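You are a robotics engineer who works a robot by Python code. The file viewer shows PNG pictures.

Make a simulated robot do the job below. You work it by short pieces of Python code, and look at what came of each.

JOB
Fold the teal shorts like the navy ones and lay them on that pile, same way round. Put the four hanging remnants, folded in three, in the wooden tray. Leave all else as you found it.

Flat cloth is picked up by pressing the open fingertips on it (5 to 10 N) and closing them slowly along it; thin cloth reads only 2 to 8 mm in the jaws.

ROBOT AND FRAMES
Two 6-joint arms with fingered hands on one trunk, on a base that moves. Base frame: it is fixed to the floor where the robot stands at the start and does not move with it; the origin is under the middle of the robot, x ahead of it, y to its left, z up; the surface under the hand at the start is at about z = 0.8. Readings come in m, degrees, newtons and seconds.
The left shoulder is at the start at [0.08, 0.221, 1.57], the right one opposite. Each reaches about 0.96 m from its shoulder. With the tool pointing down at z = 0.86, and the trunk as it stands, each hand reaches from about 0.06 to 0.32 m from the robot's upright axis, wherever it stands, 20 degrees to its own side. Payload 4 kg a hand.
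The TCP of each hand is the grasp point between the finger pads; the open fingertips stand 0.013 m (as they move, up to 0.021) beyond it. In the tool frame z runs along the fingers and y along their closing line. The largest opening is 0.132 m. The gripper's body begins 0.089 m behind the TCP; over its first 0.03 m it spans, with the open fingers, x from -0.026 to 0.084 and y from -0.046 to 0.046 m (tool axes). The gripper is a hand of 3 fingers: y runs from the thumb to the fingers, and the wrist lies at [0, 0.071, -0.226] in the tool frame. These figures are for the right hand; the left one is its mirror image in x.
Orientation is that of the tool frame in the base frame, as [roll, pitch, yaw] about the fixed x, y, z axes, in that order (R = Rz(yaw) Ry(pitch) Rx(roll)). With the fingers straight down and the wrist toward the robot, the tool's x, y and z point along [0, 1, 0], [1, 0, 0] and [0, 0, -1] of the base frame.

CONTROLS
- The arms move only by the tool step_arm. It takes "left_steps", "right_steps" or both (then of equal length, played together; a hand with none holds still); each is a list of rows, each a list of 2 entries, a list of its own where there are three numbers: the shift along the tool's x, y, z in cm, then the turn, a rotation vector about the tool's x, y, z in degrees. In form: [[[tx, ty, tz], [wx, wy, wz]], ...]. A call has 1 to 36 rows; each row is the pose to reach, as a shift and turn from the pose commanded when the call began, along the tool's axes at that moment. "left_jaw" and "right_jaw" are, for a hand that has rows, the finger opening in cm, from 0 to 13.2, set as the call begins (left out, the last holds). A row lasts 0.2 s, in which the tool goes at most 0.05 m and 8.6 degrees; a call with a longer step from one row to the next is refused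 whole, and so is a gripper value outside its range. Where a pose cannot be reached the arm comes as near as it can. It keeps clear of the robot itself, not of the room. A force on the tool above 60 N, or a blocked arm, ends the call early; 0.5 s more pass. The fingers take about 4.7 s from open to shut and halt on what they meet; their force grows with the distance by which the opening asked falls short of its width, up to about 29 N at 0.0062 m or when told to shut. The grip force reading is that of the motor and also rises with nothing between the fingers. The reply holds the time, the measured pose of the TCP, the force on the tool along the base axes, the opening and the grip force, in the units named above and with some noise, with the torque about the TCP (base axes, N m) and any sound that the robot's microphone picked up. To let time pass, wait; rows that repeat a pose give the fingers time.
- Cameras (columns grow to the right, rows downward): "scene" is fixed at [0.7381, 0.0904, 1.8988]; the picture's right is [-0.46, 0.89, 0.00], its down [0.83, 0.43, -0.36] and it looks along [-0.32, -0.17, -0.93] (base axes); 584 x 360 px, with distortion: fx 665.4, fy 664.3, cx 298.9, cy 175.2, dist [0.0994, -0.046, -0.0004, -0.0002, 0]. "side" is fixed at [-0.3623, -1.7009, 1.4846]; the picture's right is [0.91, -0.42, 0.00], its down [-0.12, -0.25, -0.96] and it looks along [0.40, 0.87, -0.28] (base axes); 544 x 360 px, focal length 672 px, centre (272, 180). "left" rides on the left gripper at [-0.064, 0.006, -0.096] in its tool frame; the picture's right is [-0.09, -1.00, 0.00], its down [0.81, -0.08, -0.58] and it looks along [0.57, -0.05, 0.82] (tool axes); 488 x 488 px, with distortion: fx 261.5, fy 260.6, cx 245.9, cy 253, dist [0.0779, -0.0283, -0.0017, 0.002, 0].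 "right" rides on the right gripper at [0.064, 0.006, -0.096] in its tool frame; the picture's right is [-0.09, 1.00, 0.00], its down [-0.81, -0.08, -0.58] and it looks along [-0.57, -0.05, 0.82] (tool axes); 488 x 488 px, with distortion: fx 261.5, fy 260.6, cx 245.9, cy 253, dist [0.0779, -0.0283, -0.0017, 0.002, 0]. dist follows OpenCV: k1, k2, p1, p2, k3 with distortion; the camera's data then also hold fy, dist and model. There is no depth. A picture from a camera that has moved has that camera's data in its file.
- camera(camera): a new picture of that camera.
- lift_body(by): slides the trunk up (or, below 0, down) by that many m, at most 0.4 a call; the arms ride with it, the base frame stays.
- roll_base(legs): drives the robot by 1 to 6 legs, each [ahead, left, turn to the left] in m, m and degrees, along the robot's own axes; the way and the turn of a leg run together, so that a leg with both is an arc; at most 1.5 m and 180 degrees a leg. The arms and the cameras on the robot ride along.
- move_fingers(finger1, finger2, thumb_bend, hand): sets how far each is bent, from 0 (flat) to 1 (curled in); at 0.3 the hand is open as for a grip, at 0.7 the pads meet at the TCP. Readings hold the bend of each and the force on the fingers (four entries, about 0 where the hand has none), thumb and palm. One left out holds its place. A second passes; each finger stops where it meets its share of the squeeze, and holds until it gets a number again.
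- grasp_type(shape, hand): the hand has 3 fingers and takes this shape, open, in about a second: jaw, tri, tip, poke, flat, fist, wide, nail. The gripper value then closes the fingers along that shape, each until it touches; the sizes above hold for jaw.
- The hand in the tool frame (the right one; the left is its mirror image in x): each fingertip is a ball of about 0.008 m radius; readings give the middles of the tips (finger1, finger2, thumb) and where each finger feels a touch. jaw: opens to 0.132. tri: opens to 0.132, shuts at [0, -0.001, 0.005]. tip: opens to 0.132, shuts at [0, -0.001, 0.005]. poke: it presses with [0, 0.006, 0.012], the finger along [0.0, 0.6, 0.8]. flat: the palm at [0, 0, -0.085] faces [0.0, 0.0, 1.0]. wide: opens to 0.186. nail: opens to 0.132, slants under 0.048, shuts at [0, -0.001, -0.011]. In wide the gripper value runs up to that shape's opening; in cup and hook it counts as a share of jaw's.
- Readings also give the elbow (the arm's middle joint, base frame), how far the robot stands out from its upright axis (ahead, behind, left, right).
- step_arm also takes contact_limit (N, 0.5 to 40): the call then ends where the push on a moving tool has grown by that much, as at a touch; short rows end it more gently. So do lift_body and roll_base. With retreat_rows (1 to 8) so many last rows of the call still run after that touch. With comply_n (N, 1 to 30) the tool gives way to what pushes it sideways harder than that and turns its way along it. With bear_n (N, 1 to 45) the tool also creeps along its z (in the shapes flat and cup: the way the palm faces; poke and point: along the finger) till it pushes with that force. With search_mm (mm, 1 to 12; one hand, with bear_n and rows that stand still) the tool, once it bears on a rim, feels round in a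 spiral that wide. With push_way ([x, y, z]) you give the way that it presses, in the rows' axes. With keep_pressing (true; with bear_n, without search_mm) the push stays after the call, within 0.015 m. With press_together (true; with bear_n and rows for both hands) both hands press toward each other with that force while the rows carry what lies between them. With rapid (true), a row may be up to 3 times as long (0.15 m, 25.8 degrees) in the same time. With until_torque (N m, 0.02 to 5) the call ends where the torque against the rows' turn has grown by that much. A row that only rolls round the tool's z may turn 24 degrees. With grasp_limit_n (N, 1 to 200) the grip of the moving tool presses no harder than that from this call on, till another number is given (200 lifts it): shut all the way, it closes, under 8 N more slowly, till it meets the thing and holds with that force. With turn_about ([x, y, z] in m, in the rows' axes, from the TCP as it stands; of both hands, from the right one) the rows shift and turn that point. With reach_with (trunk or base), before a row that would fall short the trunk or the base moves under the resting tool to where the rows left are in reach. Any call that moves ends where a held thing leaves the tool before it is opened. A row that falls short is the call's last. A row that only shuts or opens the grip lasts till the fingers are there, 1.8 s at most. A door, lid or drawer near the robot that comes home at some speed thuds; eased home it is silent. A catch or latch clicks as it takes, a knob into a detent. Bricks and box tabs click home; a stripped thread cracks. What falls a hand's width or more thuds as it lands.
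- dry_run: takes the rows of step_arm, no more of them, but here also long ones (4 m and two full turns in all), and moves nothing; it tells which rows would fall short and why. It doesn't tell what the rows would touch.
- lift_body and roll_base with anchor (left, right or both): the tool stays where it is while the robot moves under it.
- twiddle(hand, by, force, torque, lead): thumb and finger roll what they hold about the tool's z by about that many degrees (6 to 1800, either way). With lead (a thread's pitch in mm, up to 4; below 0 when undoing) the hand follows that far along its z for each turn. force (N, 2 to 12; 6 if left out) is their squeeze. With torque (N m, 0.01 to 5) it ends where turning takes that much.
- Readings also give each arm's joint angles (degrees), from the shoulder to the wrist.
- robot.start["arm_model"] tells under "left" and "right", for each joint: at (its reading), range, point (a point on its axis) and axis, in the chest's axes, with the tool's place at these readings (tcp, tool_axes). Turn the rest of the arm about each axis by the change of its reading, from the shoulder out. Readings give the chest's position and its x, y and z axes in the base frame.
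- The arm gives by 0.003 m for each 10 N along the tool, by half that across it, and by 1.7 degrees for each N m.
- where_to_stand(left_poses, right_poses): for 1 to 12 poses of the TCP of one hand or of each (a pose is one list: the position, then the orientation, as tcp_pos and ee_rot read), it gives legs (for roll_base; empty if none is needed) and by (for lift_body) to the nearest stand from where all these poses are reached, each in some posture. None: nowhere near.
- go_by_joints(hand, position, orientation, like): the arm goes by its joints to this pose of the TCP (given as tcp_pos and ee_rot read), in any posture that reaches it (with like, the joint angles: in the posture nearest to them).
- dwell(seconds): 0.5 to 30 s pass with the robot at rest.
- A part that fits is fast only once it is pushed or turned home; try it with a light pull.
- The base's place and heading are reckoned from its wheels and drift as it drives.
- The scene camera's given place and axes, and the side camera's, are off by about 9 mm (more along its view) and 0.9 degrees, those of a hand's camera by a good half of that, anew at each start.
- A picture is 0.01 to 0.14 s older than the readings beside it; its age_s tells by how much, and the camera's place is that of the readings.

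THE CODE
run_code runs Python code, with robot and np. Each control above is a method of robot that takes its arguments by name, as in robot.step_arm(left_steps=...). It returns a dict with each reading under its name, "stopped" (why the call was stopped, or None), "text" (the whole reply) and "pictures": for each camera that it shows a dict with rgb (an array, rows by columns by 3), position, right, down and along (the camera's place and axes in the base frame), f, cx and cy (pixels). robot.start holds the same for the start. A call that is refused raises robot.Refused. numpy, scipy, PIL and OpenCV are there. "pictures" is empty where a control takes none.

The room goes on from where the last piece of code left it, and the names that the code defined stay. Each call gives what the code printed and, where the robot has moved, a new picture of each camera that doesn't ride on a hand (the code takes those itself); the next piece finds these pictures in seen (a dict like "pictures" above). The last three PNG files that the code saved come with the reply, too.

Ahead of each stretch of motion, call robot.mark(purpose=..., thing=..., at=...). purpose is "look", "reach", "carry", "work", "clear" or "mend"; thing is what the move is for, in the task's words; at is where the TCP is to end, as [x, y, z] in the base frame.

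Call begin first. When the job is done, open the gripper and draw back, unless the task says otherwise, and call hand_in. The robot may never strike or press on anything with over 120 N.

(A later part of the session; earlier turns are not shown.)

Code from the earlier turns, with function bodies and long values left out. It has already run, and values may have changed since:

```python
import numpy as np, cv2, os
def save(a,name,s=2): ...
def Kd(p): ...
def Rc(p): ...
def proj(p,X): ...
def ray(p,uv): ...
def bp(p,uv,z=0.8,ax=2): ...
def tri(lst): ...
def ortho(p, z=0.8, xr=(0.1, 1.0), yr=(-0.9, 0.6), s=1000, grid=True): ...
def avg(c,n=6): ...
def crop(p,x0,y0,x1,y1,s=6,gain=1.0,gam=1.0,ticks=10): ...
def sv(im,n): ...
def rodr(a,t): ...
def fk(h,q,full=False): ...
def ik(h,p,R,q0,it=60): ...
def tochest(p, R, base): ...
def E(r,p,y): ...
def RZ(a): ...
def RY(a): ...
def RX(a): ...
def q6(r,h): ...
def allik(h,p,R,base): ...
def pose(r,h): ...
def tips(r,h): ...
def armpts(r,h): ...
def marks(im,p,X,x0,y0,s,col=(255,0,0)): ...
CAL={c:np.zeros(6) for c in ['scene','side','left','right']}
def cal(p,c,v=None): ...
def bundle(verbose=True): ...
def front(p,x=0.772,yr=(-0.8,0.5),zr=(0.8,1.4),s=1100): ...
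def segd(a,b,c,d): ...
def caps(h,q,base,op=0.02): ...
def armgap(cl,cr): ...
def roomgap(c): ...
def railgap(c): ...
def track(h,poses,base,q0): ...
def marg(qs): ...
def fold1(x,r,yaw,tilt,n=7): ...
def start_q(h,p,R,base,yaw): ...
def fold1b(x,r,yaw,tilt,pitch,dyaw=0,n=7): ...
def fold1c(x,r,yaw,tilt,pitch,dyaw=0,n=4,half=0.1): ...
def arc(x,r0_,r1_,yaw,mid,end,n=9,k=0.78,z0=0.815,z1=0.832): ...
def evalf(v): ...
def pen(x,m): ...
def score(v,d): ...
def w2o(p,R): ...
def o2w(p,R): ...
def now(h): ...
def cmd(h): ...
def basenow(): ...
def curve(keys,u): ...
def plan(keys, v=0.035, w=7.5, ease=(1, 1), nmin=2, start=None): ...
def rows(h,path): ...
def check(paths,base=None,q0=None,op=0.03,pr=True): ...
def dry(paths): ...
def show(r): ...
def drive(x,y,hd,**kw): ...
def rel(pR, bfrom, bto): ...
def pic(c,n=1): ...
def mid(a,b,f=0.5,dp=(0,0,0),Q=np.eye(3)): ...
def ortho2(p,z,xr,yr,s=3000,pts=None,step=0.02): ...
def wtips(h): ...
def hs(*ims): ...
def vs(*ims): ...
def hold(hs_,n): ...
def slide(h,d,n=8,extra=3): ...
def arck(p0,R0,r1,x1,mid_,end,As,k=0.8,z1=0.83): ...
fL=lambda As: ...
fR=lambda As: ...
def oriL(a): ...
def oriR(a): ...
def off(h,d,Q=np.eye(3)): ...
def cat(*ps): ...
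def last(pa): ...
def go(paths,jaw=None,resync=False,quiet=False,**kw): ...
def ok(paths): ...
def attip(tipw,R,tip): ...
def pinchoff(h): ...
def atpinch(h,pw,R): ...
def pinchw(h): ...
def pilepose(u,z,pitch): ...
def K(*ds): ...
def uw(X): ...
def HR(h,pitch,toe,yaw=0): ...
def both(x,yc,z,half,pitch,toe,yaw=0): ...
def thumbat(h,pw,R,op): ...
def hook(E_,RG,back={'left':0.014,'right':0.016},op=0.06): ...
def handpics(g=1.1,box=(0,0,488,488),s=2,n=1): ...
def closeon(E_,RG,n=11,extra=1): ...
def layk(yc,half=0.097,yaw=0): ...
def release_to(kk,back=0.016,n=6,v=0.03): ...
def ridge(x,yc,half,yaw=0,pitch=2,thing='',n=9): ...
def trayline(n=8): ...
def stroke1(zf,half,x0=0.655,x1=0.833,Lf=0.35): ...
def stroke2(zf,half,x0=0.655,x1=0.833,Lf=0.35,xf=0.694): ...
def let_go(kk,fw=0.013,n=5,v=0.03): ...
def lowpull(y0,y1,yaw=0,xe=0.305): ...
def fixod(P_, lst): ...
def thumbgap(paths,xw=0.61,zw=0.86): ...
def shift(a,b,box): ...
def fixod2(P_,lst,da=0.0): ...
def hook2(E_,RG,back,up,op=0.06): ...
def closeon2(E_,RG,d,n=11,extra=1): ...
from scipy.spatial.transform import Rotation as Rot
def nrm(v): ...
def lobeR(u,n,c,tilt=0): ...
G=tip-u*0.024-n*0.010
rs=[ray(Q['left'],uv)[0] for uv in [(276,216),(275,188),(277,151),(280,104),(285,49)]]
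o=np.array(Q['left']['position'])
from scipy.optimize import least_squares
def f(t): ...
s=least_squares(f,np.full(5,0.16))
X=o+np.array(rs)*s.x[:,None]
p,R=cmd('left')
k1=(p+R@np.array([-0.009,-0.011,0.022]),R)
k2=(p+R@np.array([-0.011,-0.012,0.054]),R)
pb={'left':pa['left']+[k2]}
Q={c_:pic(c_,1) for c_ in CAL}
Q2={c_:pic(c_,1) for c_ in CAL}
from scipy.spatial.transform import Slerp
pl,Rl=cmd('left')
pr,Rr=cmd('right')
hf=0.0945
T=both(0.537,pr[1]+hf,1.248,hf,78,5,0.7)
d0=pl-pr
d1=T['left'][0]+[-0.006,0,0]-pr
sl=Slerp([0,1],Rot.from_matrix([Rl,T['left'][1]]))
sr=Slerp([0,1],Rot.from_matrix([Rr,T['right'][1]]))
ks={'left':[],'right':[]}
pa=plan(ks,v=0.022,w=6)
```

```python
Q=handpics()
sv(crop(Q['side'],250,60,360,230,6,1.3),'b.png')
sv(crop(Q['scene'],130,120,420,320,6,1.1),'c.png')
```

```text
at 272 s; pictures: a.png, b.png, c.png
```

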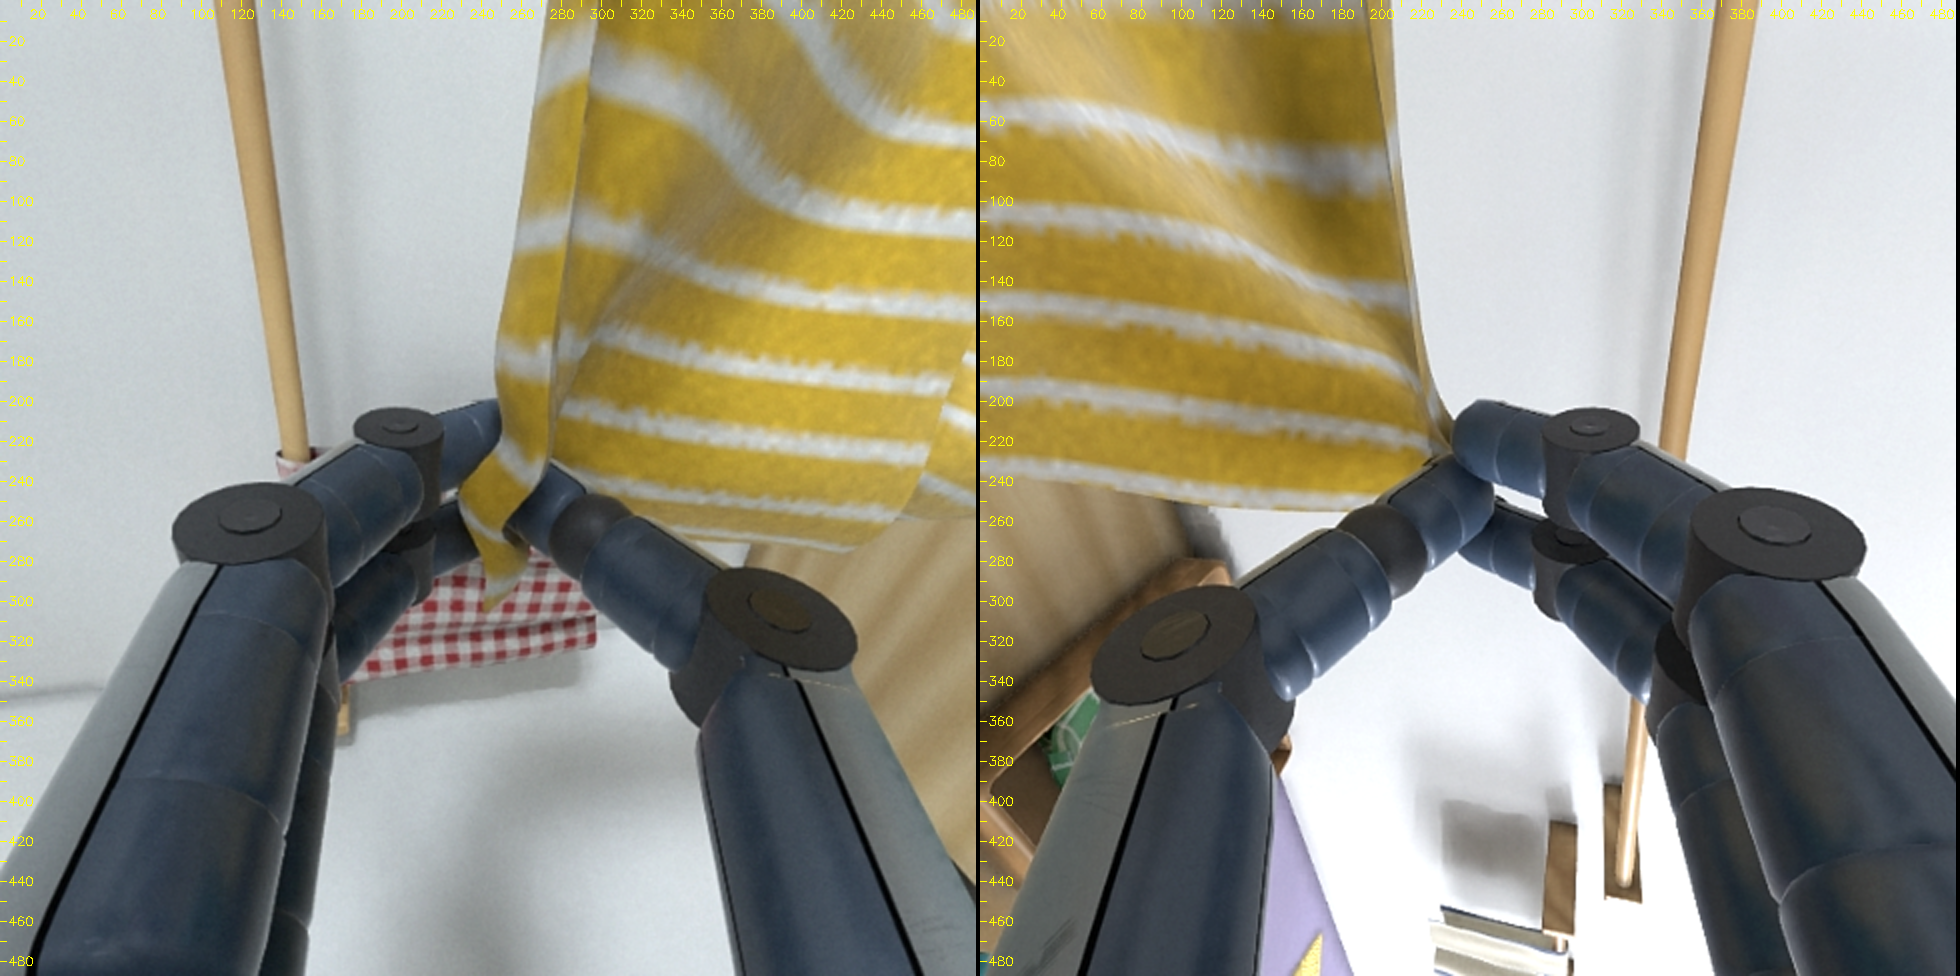

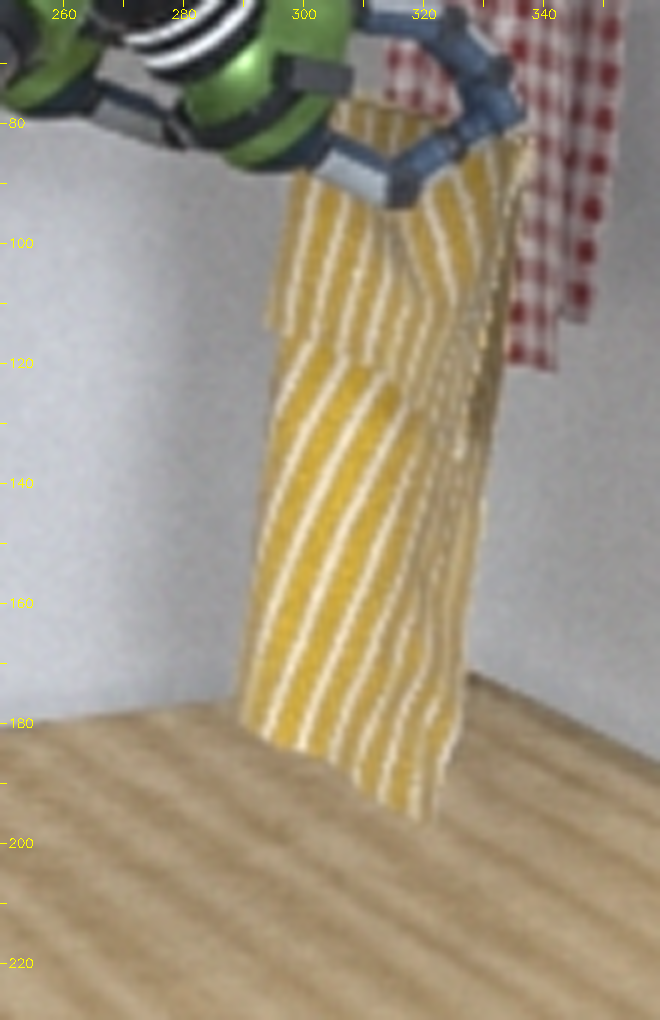

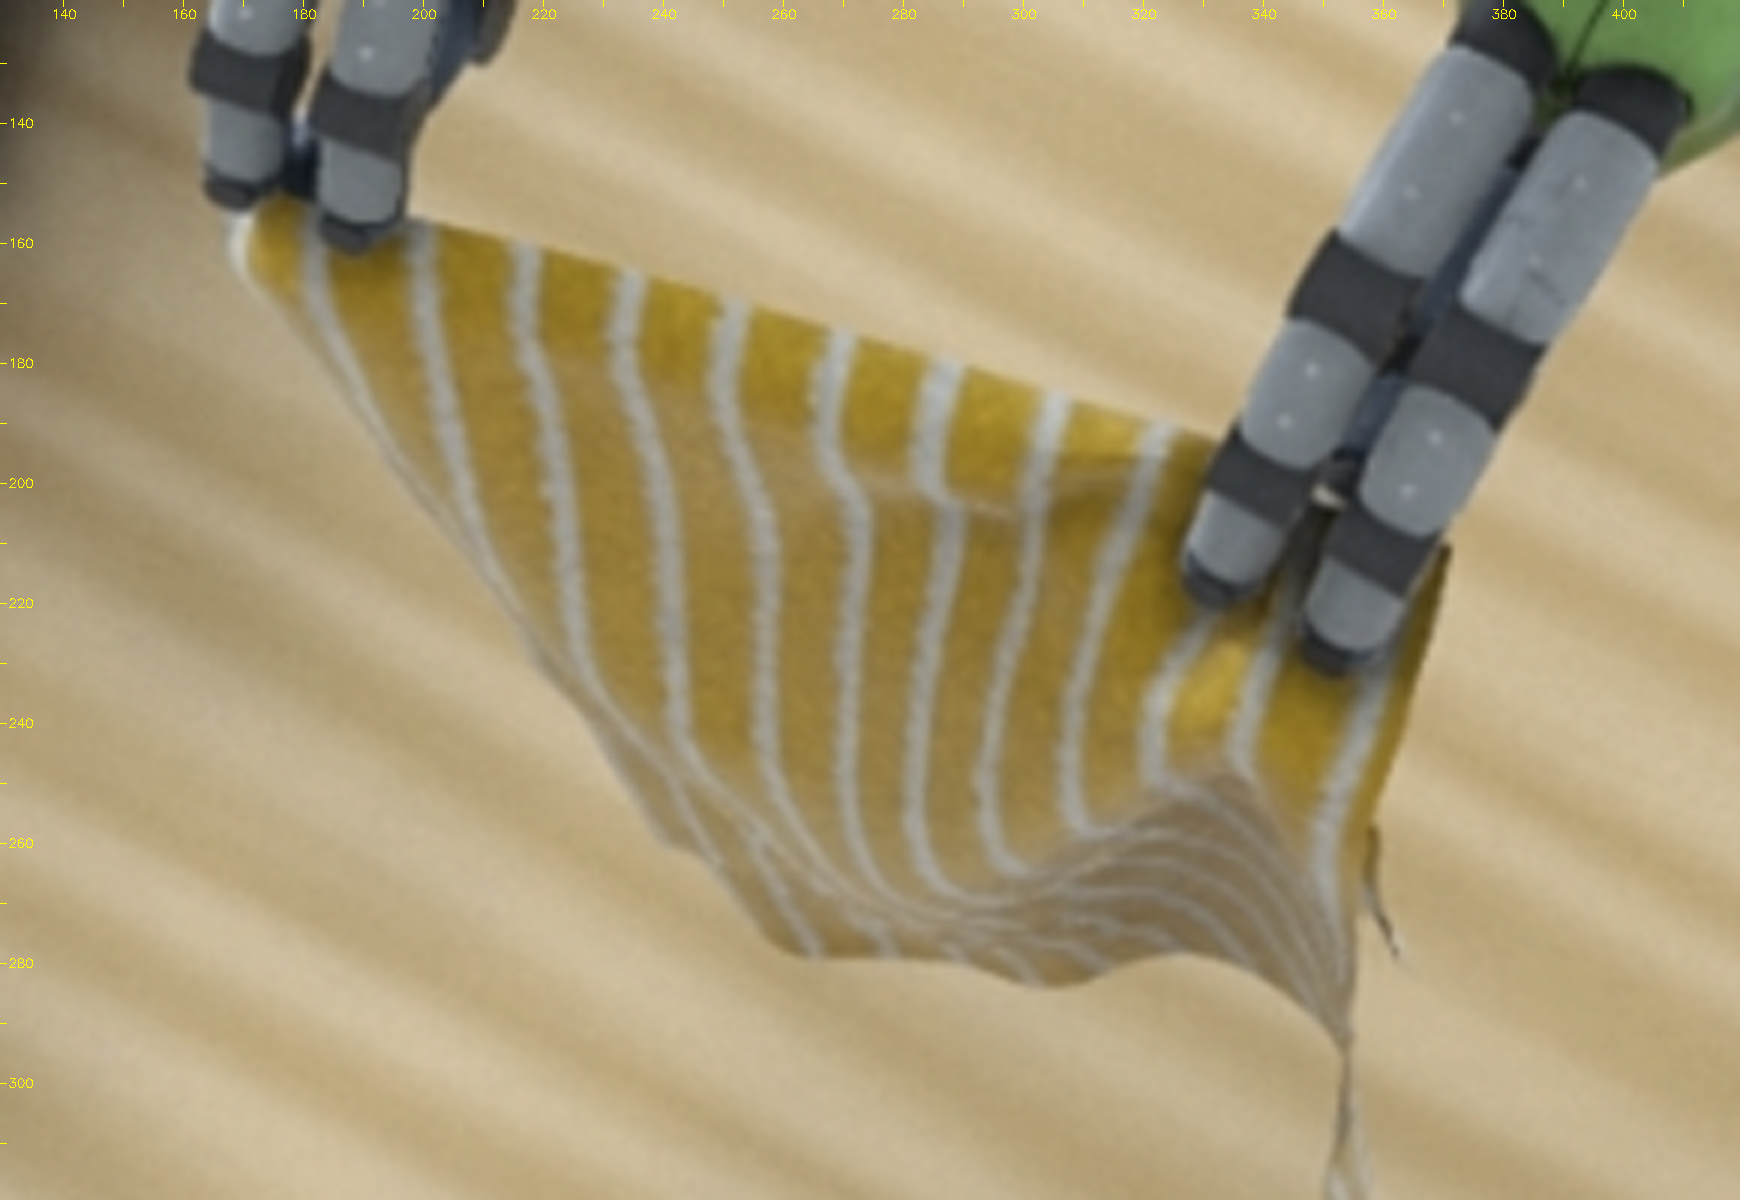

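```python
sv(crop(Q['scene'],230,240,390,360,10,1.2),'a.png')
print('B left',tri([(Q['scene'],(349,343)),(Q['side'],(289.5,180))]))
print('B right',tri([(Q['scene'],(261,279)),(Q['side'],(321,197))]),tri([(Q['scene'],(240,260)),(Q['side'],(321,197))]))
print('A left',tri([(Q['scene'],(363,281)),(Q['side'],(294,115))]),tri([(Q['left'],(424,276)),(Q['side'],(294,115))]))
print('A right',[bp(Q['side'],[(326,136)],x,0).round(3).tolist() for x in (0.53,0.545,0.56)])
print(now('left')[0],now('right')[0])
```

```text
B left (array([0.579159  , 0.1065619 , 0.88702164]), [0.0205, 0.0205])
B right (array([ 0.57280273, -0.06494493,  0.88417086]), [0.0008, 0.0008]) (array([ 0.55821734, -0.10268538,  0.8965565 ]), [0.0052, 0.0052])
A left (array([0.55511664, 0.07915703, 1.10506688]), [0.0003, 0.0003]) (array([0.55789826, 0.08506981, 1.1035017 ]), [0.0006, 0.0006])
A right [[[0.53, -0.161, 1.091]], [[0.545, -0.135, 1.084]], [[0.56, -0.109, 1.078]]]
[0.52969639 0.0365925  1.2453    ] [ 0.54016258 -0.15216639  1.2473    ]
at 272 s; pictures: a.png
```

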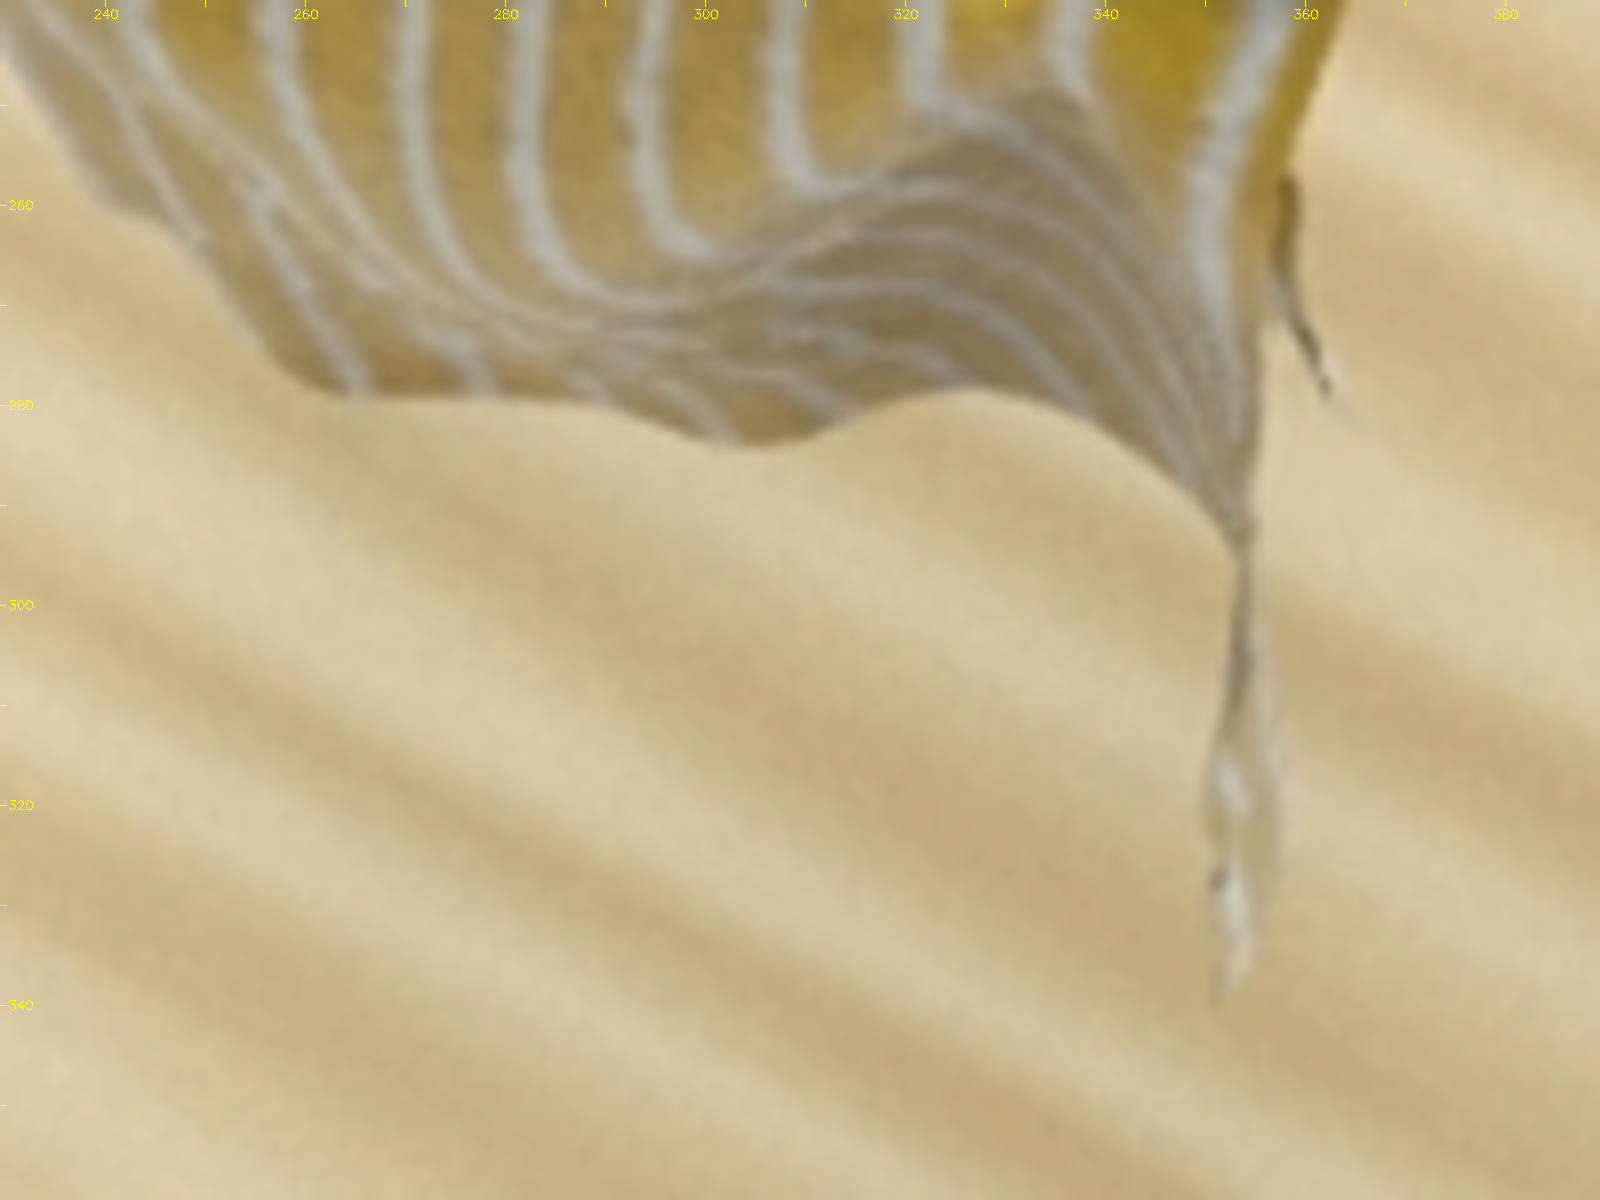

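```python
pl,Rl=cmd('left'); pr,Rr=cmd('right')
pa=plan({'left':[(pl+[0.001,-0.0015,-0.019],Rl)],'right':[(pr+[0,0,0.008],Rr)]},v=0.008); check(pa,op=0.0); assert ok(pa)
print(np.linalg.norm(last(pa)['left'][0]-last(pa)['right'][0]))
robot.mark(purpose='mend',thing='yellow remnant',at=last(pa)['left'][0].round(3).tolist())
go(pa)
```

```text
left n 5 err 0.0001 margin 11 |q5|min 97 elbow min 134 max dq 1 end [-29.0, -1.0, 134.0, -14.0, -97.0, 17.0]
right n 5 err 0.0000 margin 7 |q5|min 100 elbow min 139 max dq 1 end [-14.0, -1.0, 140.0, -6.0, -101.0, 6.0]
armgap 0.027 room 0.201 rail 0.188
0.1900053094489391
t 273.0 stopped None base [-0.0247, -0.0395, -0.2] chest z 1.5152
  left [0.5306, 0.0355, 1.2261] [102.2, 0.3, 84.6] F [4.1, 0.9, -0.2] w 0.0 gf 29.2 ff [0.1, 0.0, 0.0, 0.0, 0.0, 0.0] tips [[-0.0119, 0.0047, 0.0052], [0.0112, 0.0053, 0.0056], [0.0004, -0.0048, 0.003]] q [-29.0, -1.0, 134.0, -14.0, -97.0, 18.0]
  right [0.5402, -0.152, 1.255] [102.3, 0.0, 94.7] F [-4.8, 1.2, 1.6] w 0.0 gf 28.6 ff [0.0, 0.1, 0.0, 0.0, 0.0, 0.0] tips [[0.0121, 0.0038, 0.0055], [-0.0121, -0.0006, 0.0051], [0.0007, -0.0064, 0.0023]] q [-14.0, -1.0, 140.0, -6.0, -102.0, 6.0]
   ["left joints allow a turn about the tool's z of: [200.0, -140.0]", "right joints allow a turn about the tool's z of: [160.0, -180.0]"]
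at 273 s; pictures: scene, side
```

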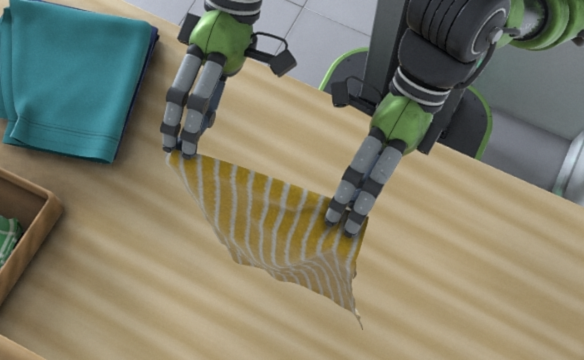

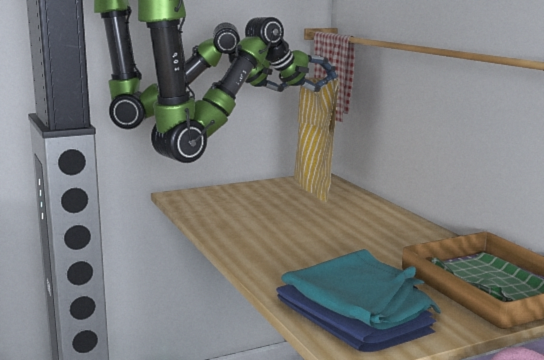

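```python
Q=handpics()
sv(crop(Q['side'],260,60,370,230,6,1.3),'b.png')
sv(crop(Q['scene'],140,130,400,350,5,1.1),'c.png')
```

```text
at 274 s; pictures: a.png, b.png, c.png
```

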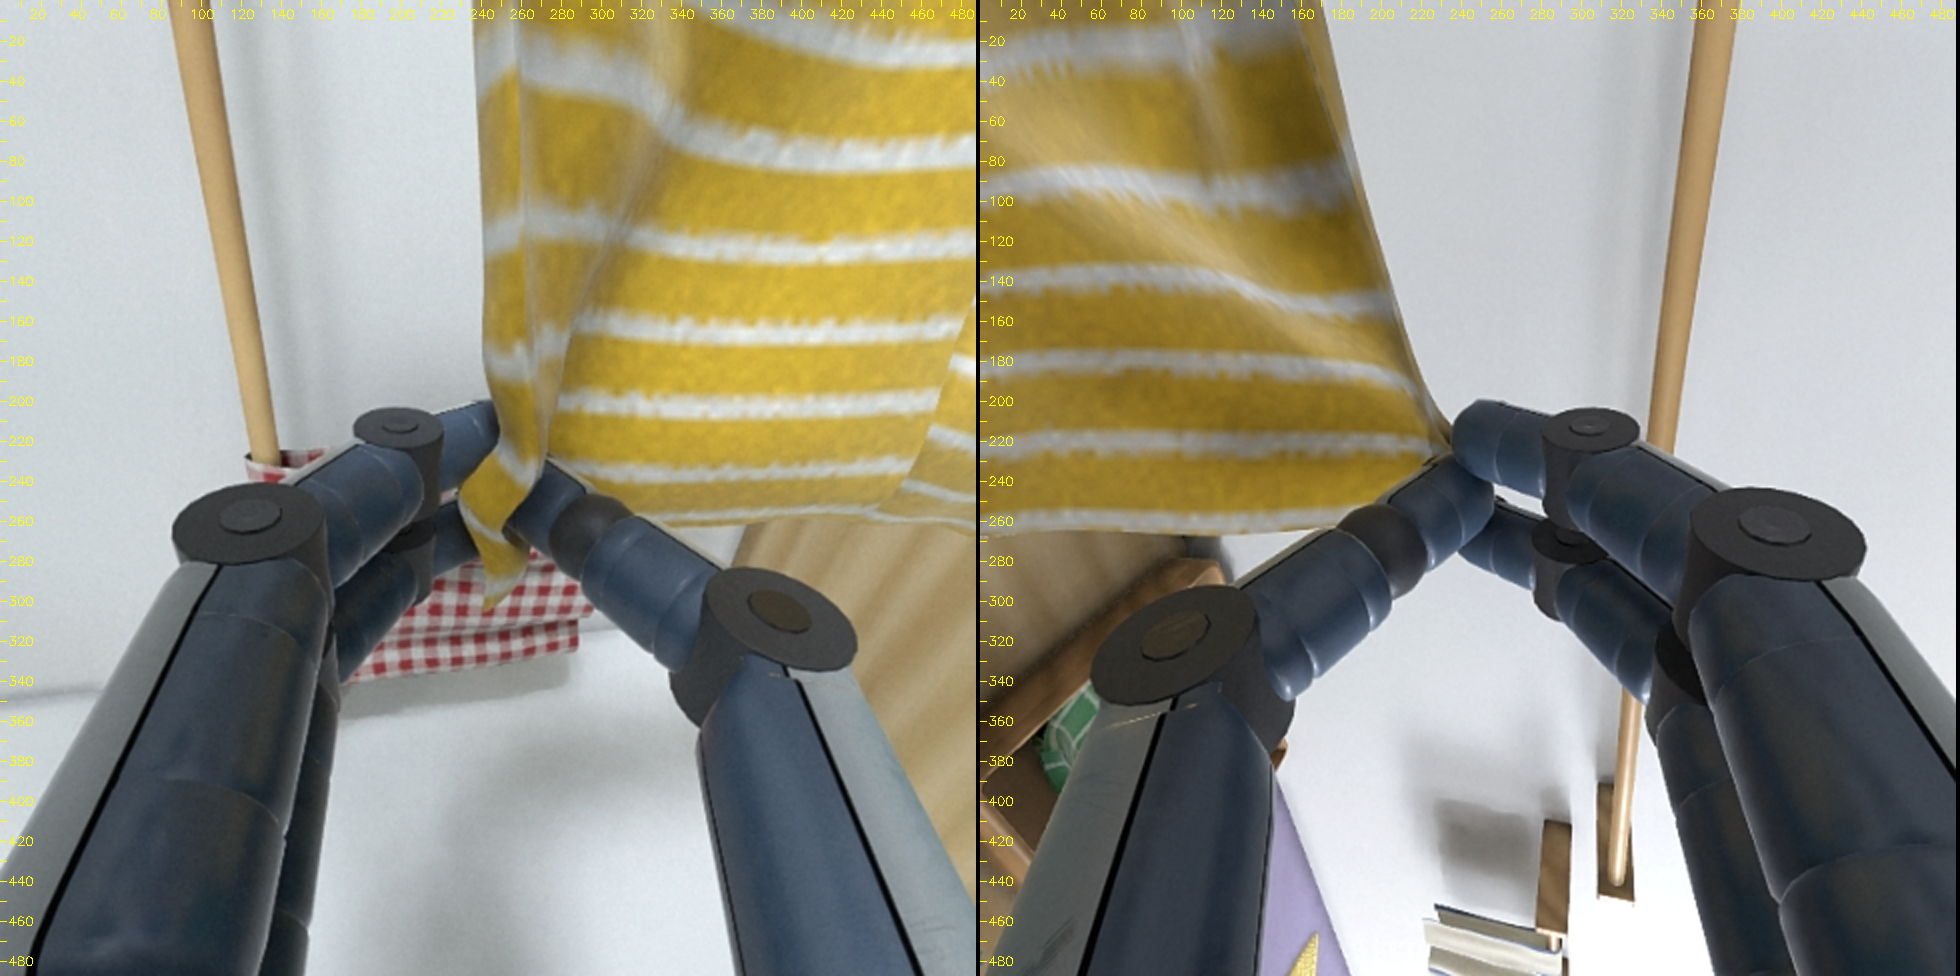

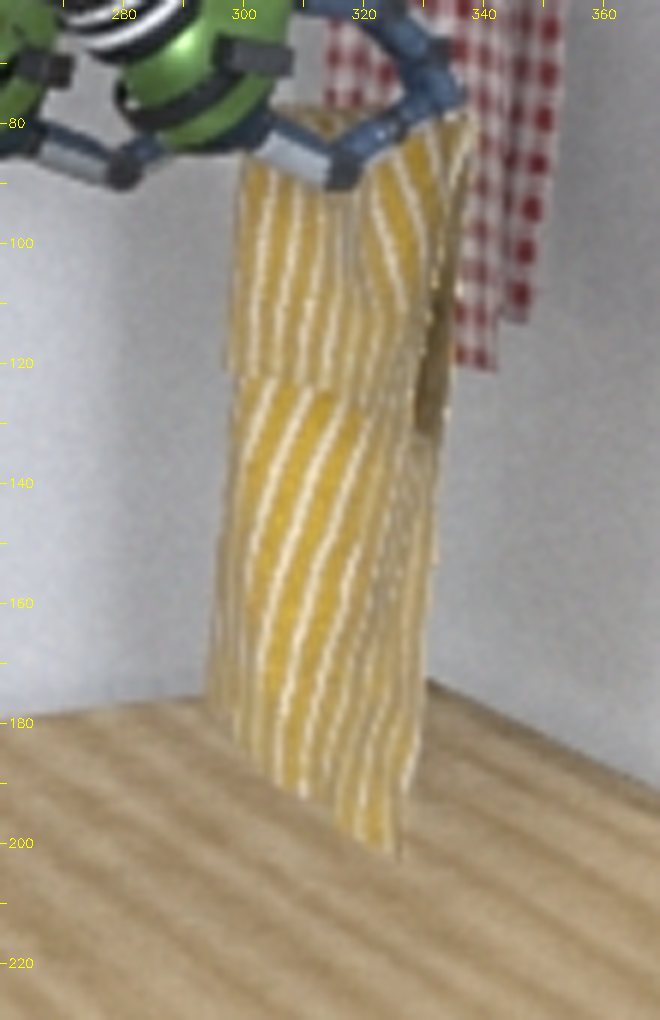

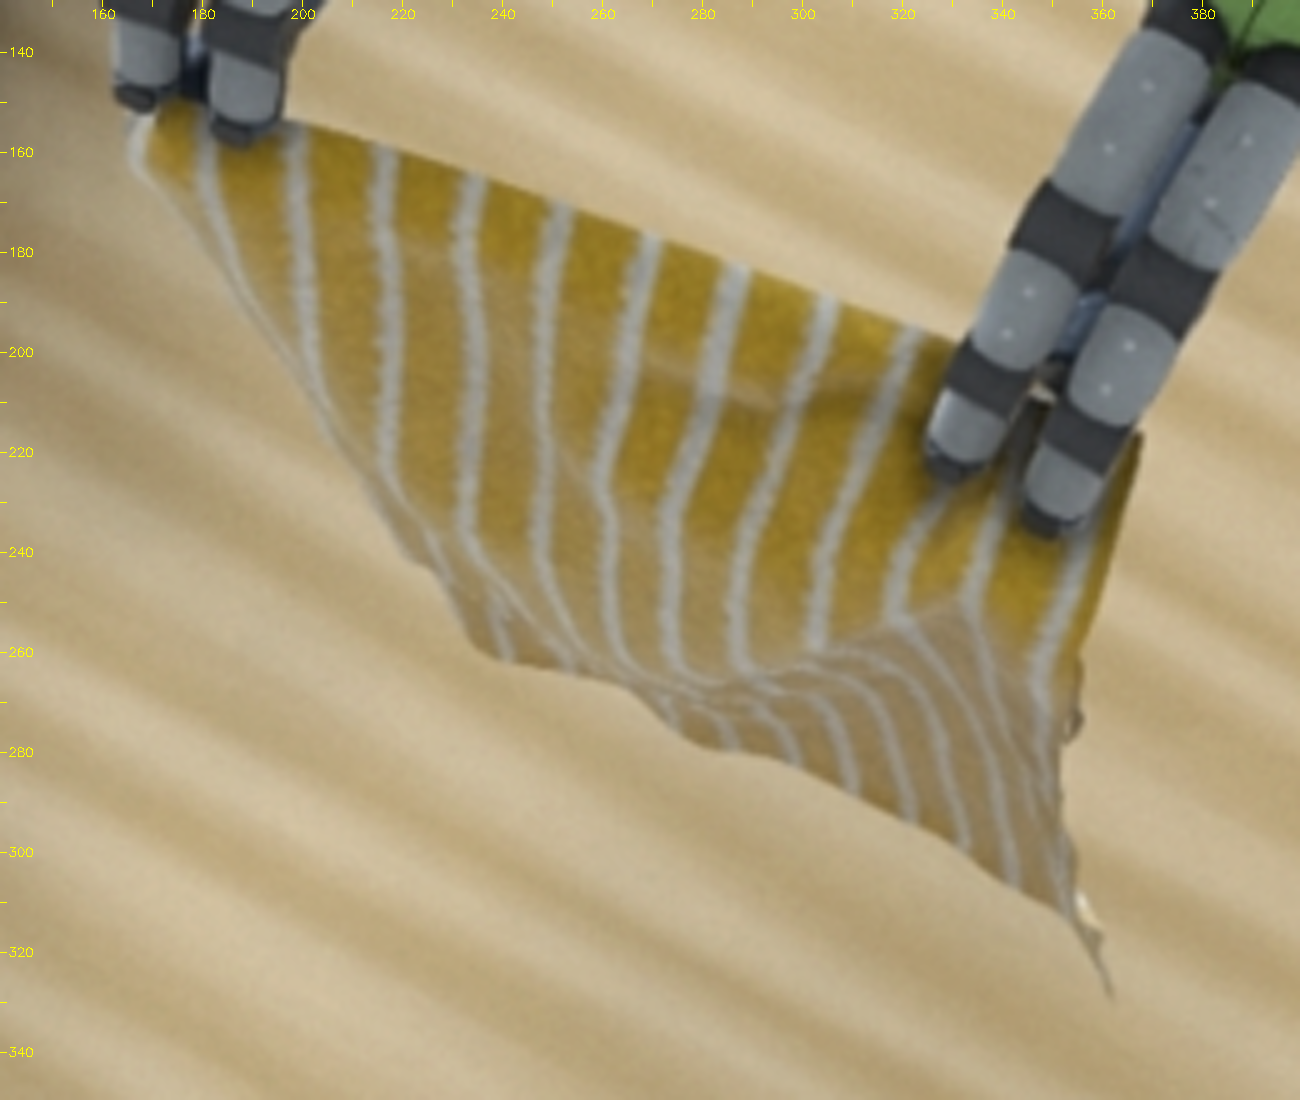

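```python
print('B left',tri([(Q['scene'],(362,329)),(Q['side'],(294,176))]),tri([(Q['scene'],(362,329)),(Q['side'],(293,173))]))
print('B right',tri([(Q['scene'],(221,242)),(Q['side'],(326,203))]),tri([(Q['scene'],(236,260)),(Q['side'],(324,202))]))
print('B mid',tri([(Q['scene'],(299,283)),(Q['side'],(310,192.5))]),tri([(Q['scene'],(286,279)),(Q['side'],(310,192.5))]),tri([(Q['scene'],(311,289)),(Q['side'],(306,189))]))
print('A left',tri([(Q['scene'],(354,277)),(Q['side'],(297,121))]),tri([(Q['left'],(430,259)),(Q['side'],(297,121))]))
print('A right',[bp(Q['side'],[(328.5,132.5)],x,0).round(3).tolist() for x in (0.53,0.54,0.55)])
print(now('left')[0],now('right')[0])
```

```text
B left (array([0.57239907, 0.10537288, 0.90413127]), [0.0008, 0.0008]) (array([0.5718565 , 0.10638405, 0.91335583]), [0.0032, 0.0032])
B right (array([ 0.54796963, -0.14484334,  0.89262782]), [0.0028, 0.0028]) (array([ 0.56075703, -0.11177895,  0.88396883]), [0.003, 0.003])
B mid (array([ 0.55748259, -0.01284393,  0.88616314]), [0.0068, 0.0068]) (array([ 0.55588487, -0.02961108,  0.89018736]), [0.0001, 0.0001]) (array([0.55700295, 0.00875875, 0.89104179]), [0.0053, 0.0053])
A left (array([0.55497713, 0.06553759, 1.08974448]), [0.0035, 0.0035]) (array([0.55928861, 0.0686394 , 1.08757049]), [0.0012, 0.0012])
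A right [[[0.53, -0.174, 1.103]], [[0.54, -0.157, 1.099]], [[0.55, -0.139, 1.094]]]
[0.53061356 0.03550678 1.2261    ] [ 0.54015944 -0.15196641  1.255     ]
at 274 s; pictures: none, as the robot has not moved
```

```python
robot.mark(purpose='carry',thing='yellow remnant',at=[0.635,-0.498,1.226])
drive(0.082,-0.553,0)
```

```text
t 277.3 stopped None base [0.0657, -0.5616, -1.0] chest z 1.5152
  left [0.6323, -0.4953, 1.2264] [102.2, 0.4, 83.9] F [3.4, 0.3, -0.2] w 0.0 gf 28.9 ff [0.0, 0.0, 0.1, 0.1, 0.0, 0.0] tips [[-0.0119, 0.0047, 0.0052], [0.0112, 0.0053, 0.0056], [0.0004, -0.0048, 0.003]] q [-29.0, -1.0, 134.0, -14.0, -97.0, 18.0]
  right [0.6391, -0.683, 1.2555] [102.3, 0.1, 94.0] F [-5.0, 0.7, 1.9] w 0.0 gf 29.0 ff [0.1, 0.1, 0.0, 0.0, 0.1, 0.0] tips [[0.0121, 0.0038, 0.0055], [-0.0121, -0.0006, 0.0051], [0.0007, -0.0064, 0.0023]] q [-14.0, -1.0, 140.0, -6.0, -102.0, 6.0]
at 277 s; pictures: scene, side
```

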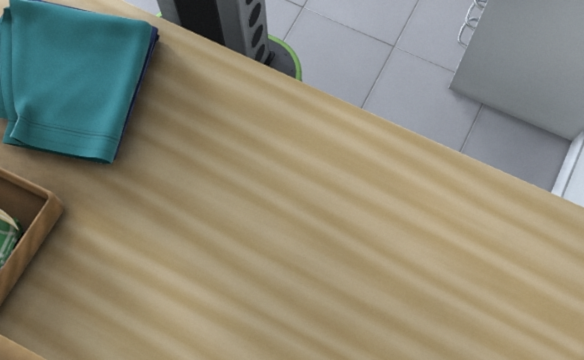

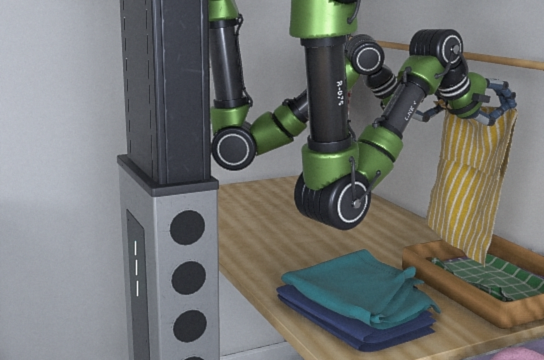

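```python
Q={c:pic(c,1) for c in CAL}
im=crop(Q['side'],390,70,544,320,4,1.3); marks(im,Q['side'],np.vstack([wtips('left'),wtips('right')]),390,70,4)
im3=marks(crop(Q['side'],470,80,530,130,12,1.5),Q['side'],wtips('right'),470,80,12)
sv(hs(im,im3),'a.png')
sv(crop(Q['scene'],0,120,160,300,6,1.1),'b.png')
im=crop(Q['left'],0,0,488,488,2,1.1); marks(im,Q['left'],[(0.7724,0.1558,1.0524),(0.7947,0.1547,1.0773)],0,0,2)
im2=crop(Q['right'],0,0,488,488,2,1.1); marks(im2,Q['right'],trayline(),0,0,2)
sv(hs(im,im2),'c.png')
print(now('left')[0],now('right')[0],basenow())
print(proj(Q['side'],wtips('right')).round(1).tolist(),proj(Q['left'],[(0.7724,0.1558,1.0524),(0.7947,0.1547,1.0773)]).round(1).tolist())
```

```text
[ 0.63226305 -0.49526206  1.2264    ] [ 0.63911241 -0.68297764  1.2555    ] (np.float64(0.0769353449689183), np.float64(-0.5487913746419959), -0.09999999999999998, 1.5152)
[[500.4, 100.2], [509.1, 104.0], [502.5, 105.7]] [[286.8, 470.7], [273.0, 460.8]]
at 280 s; pictures: a.png, b.png, c.png
```

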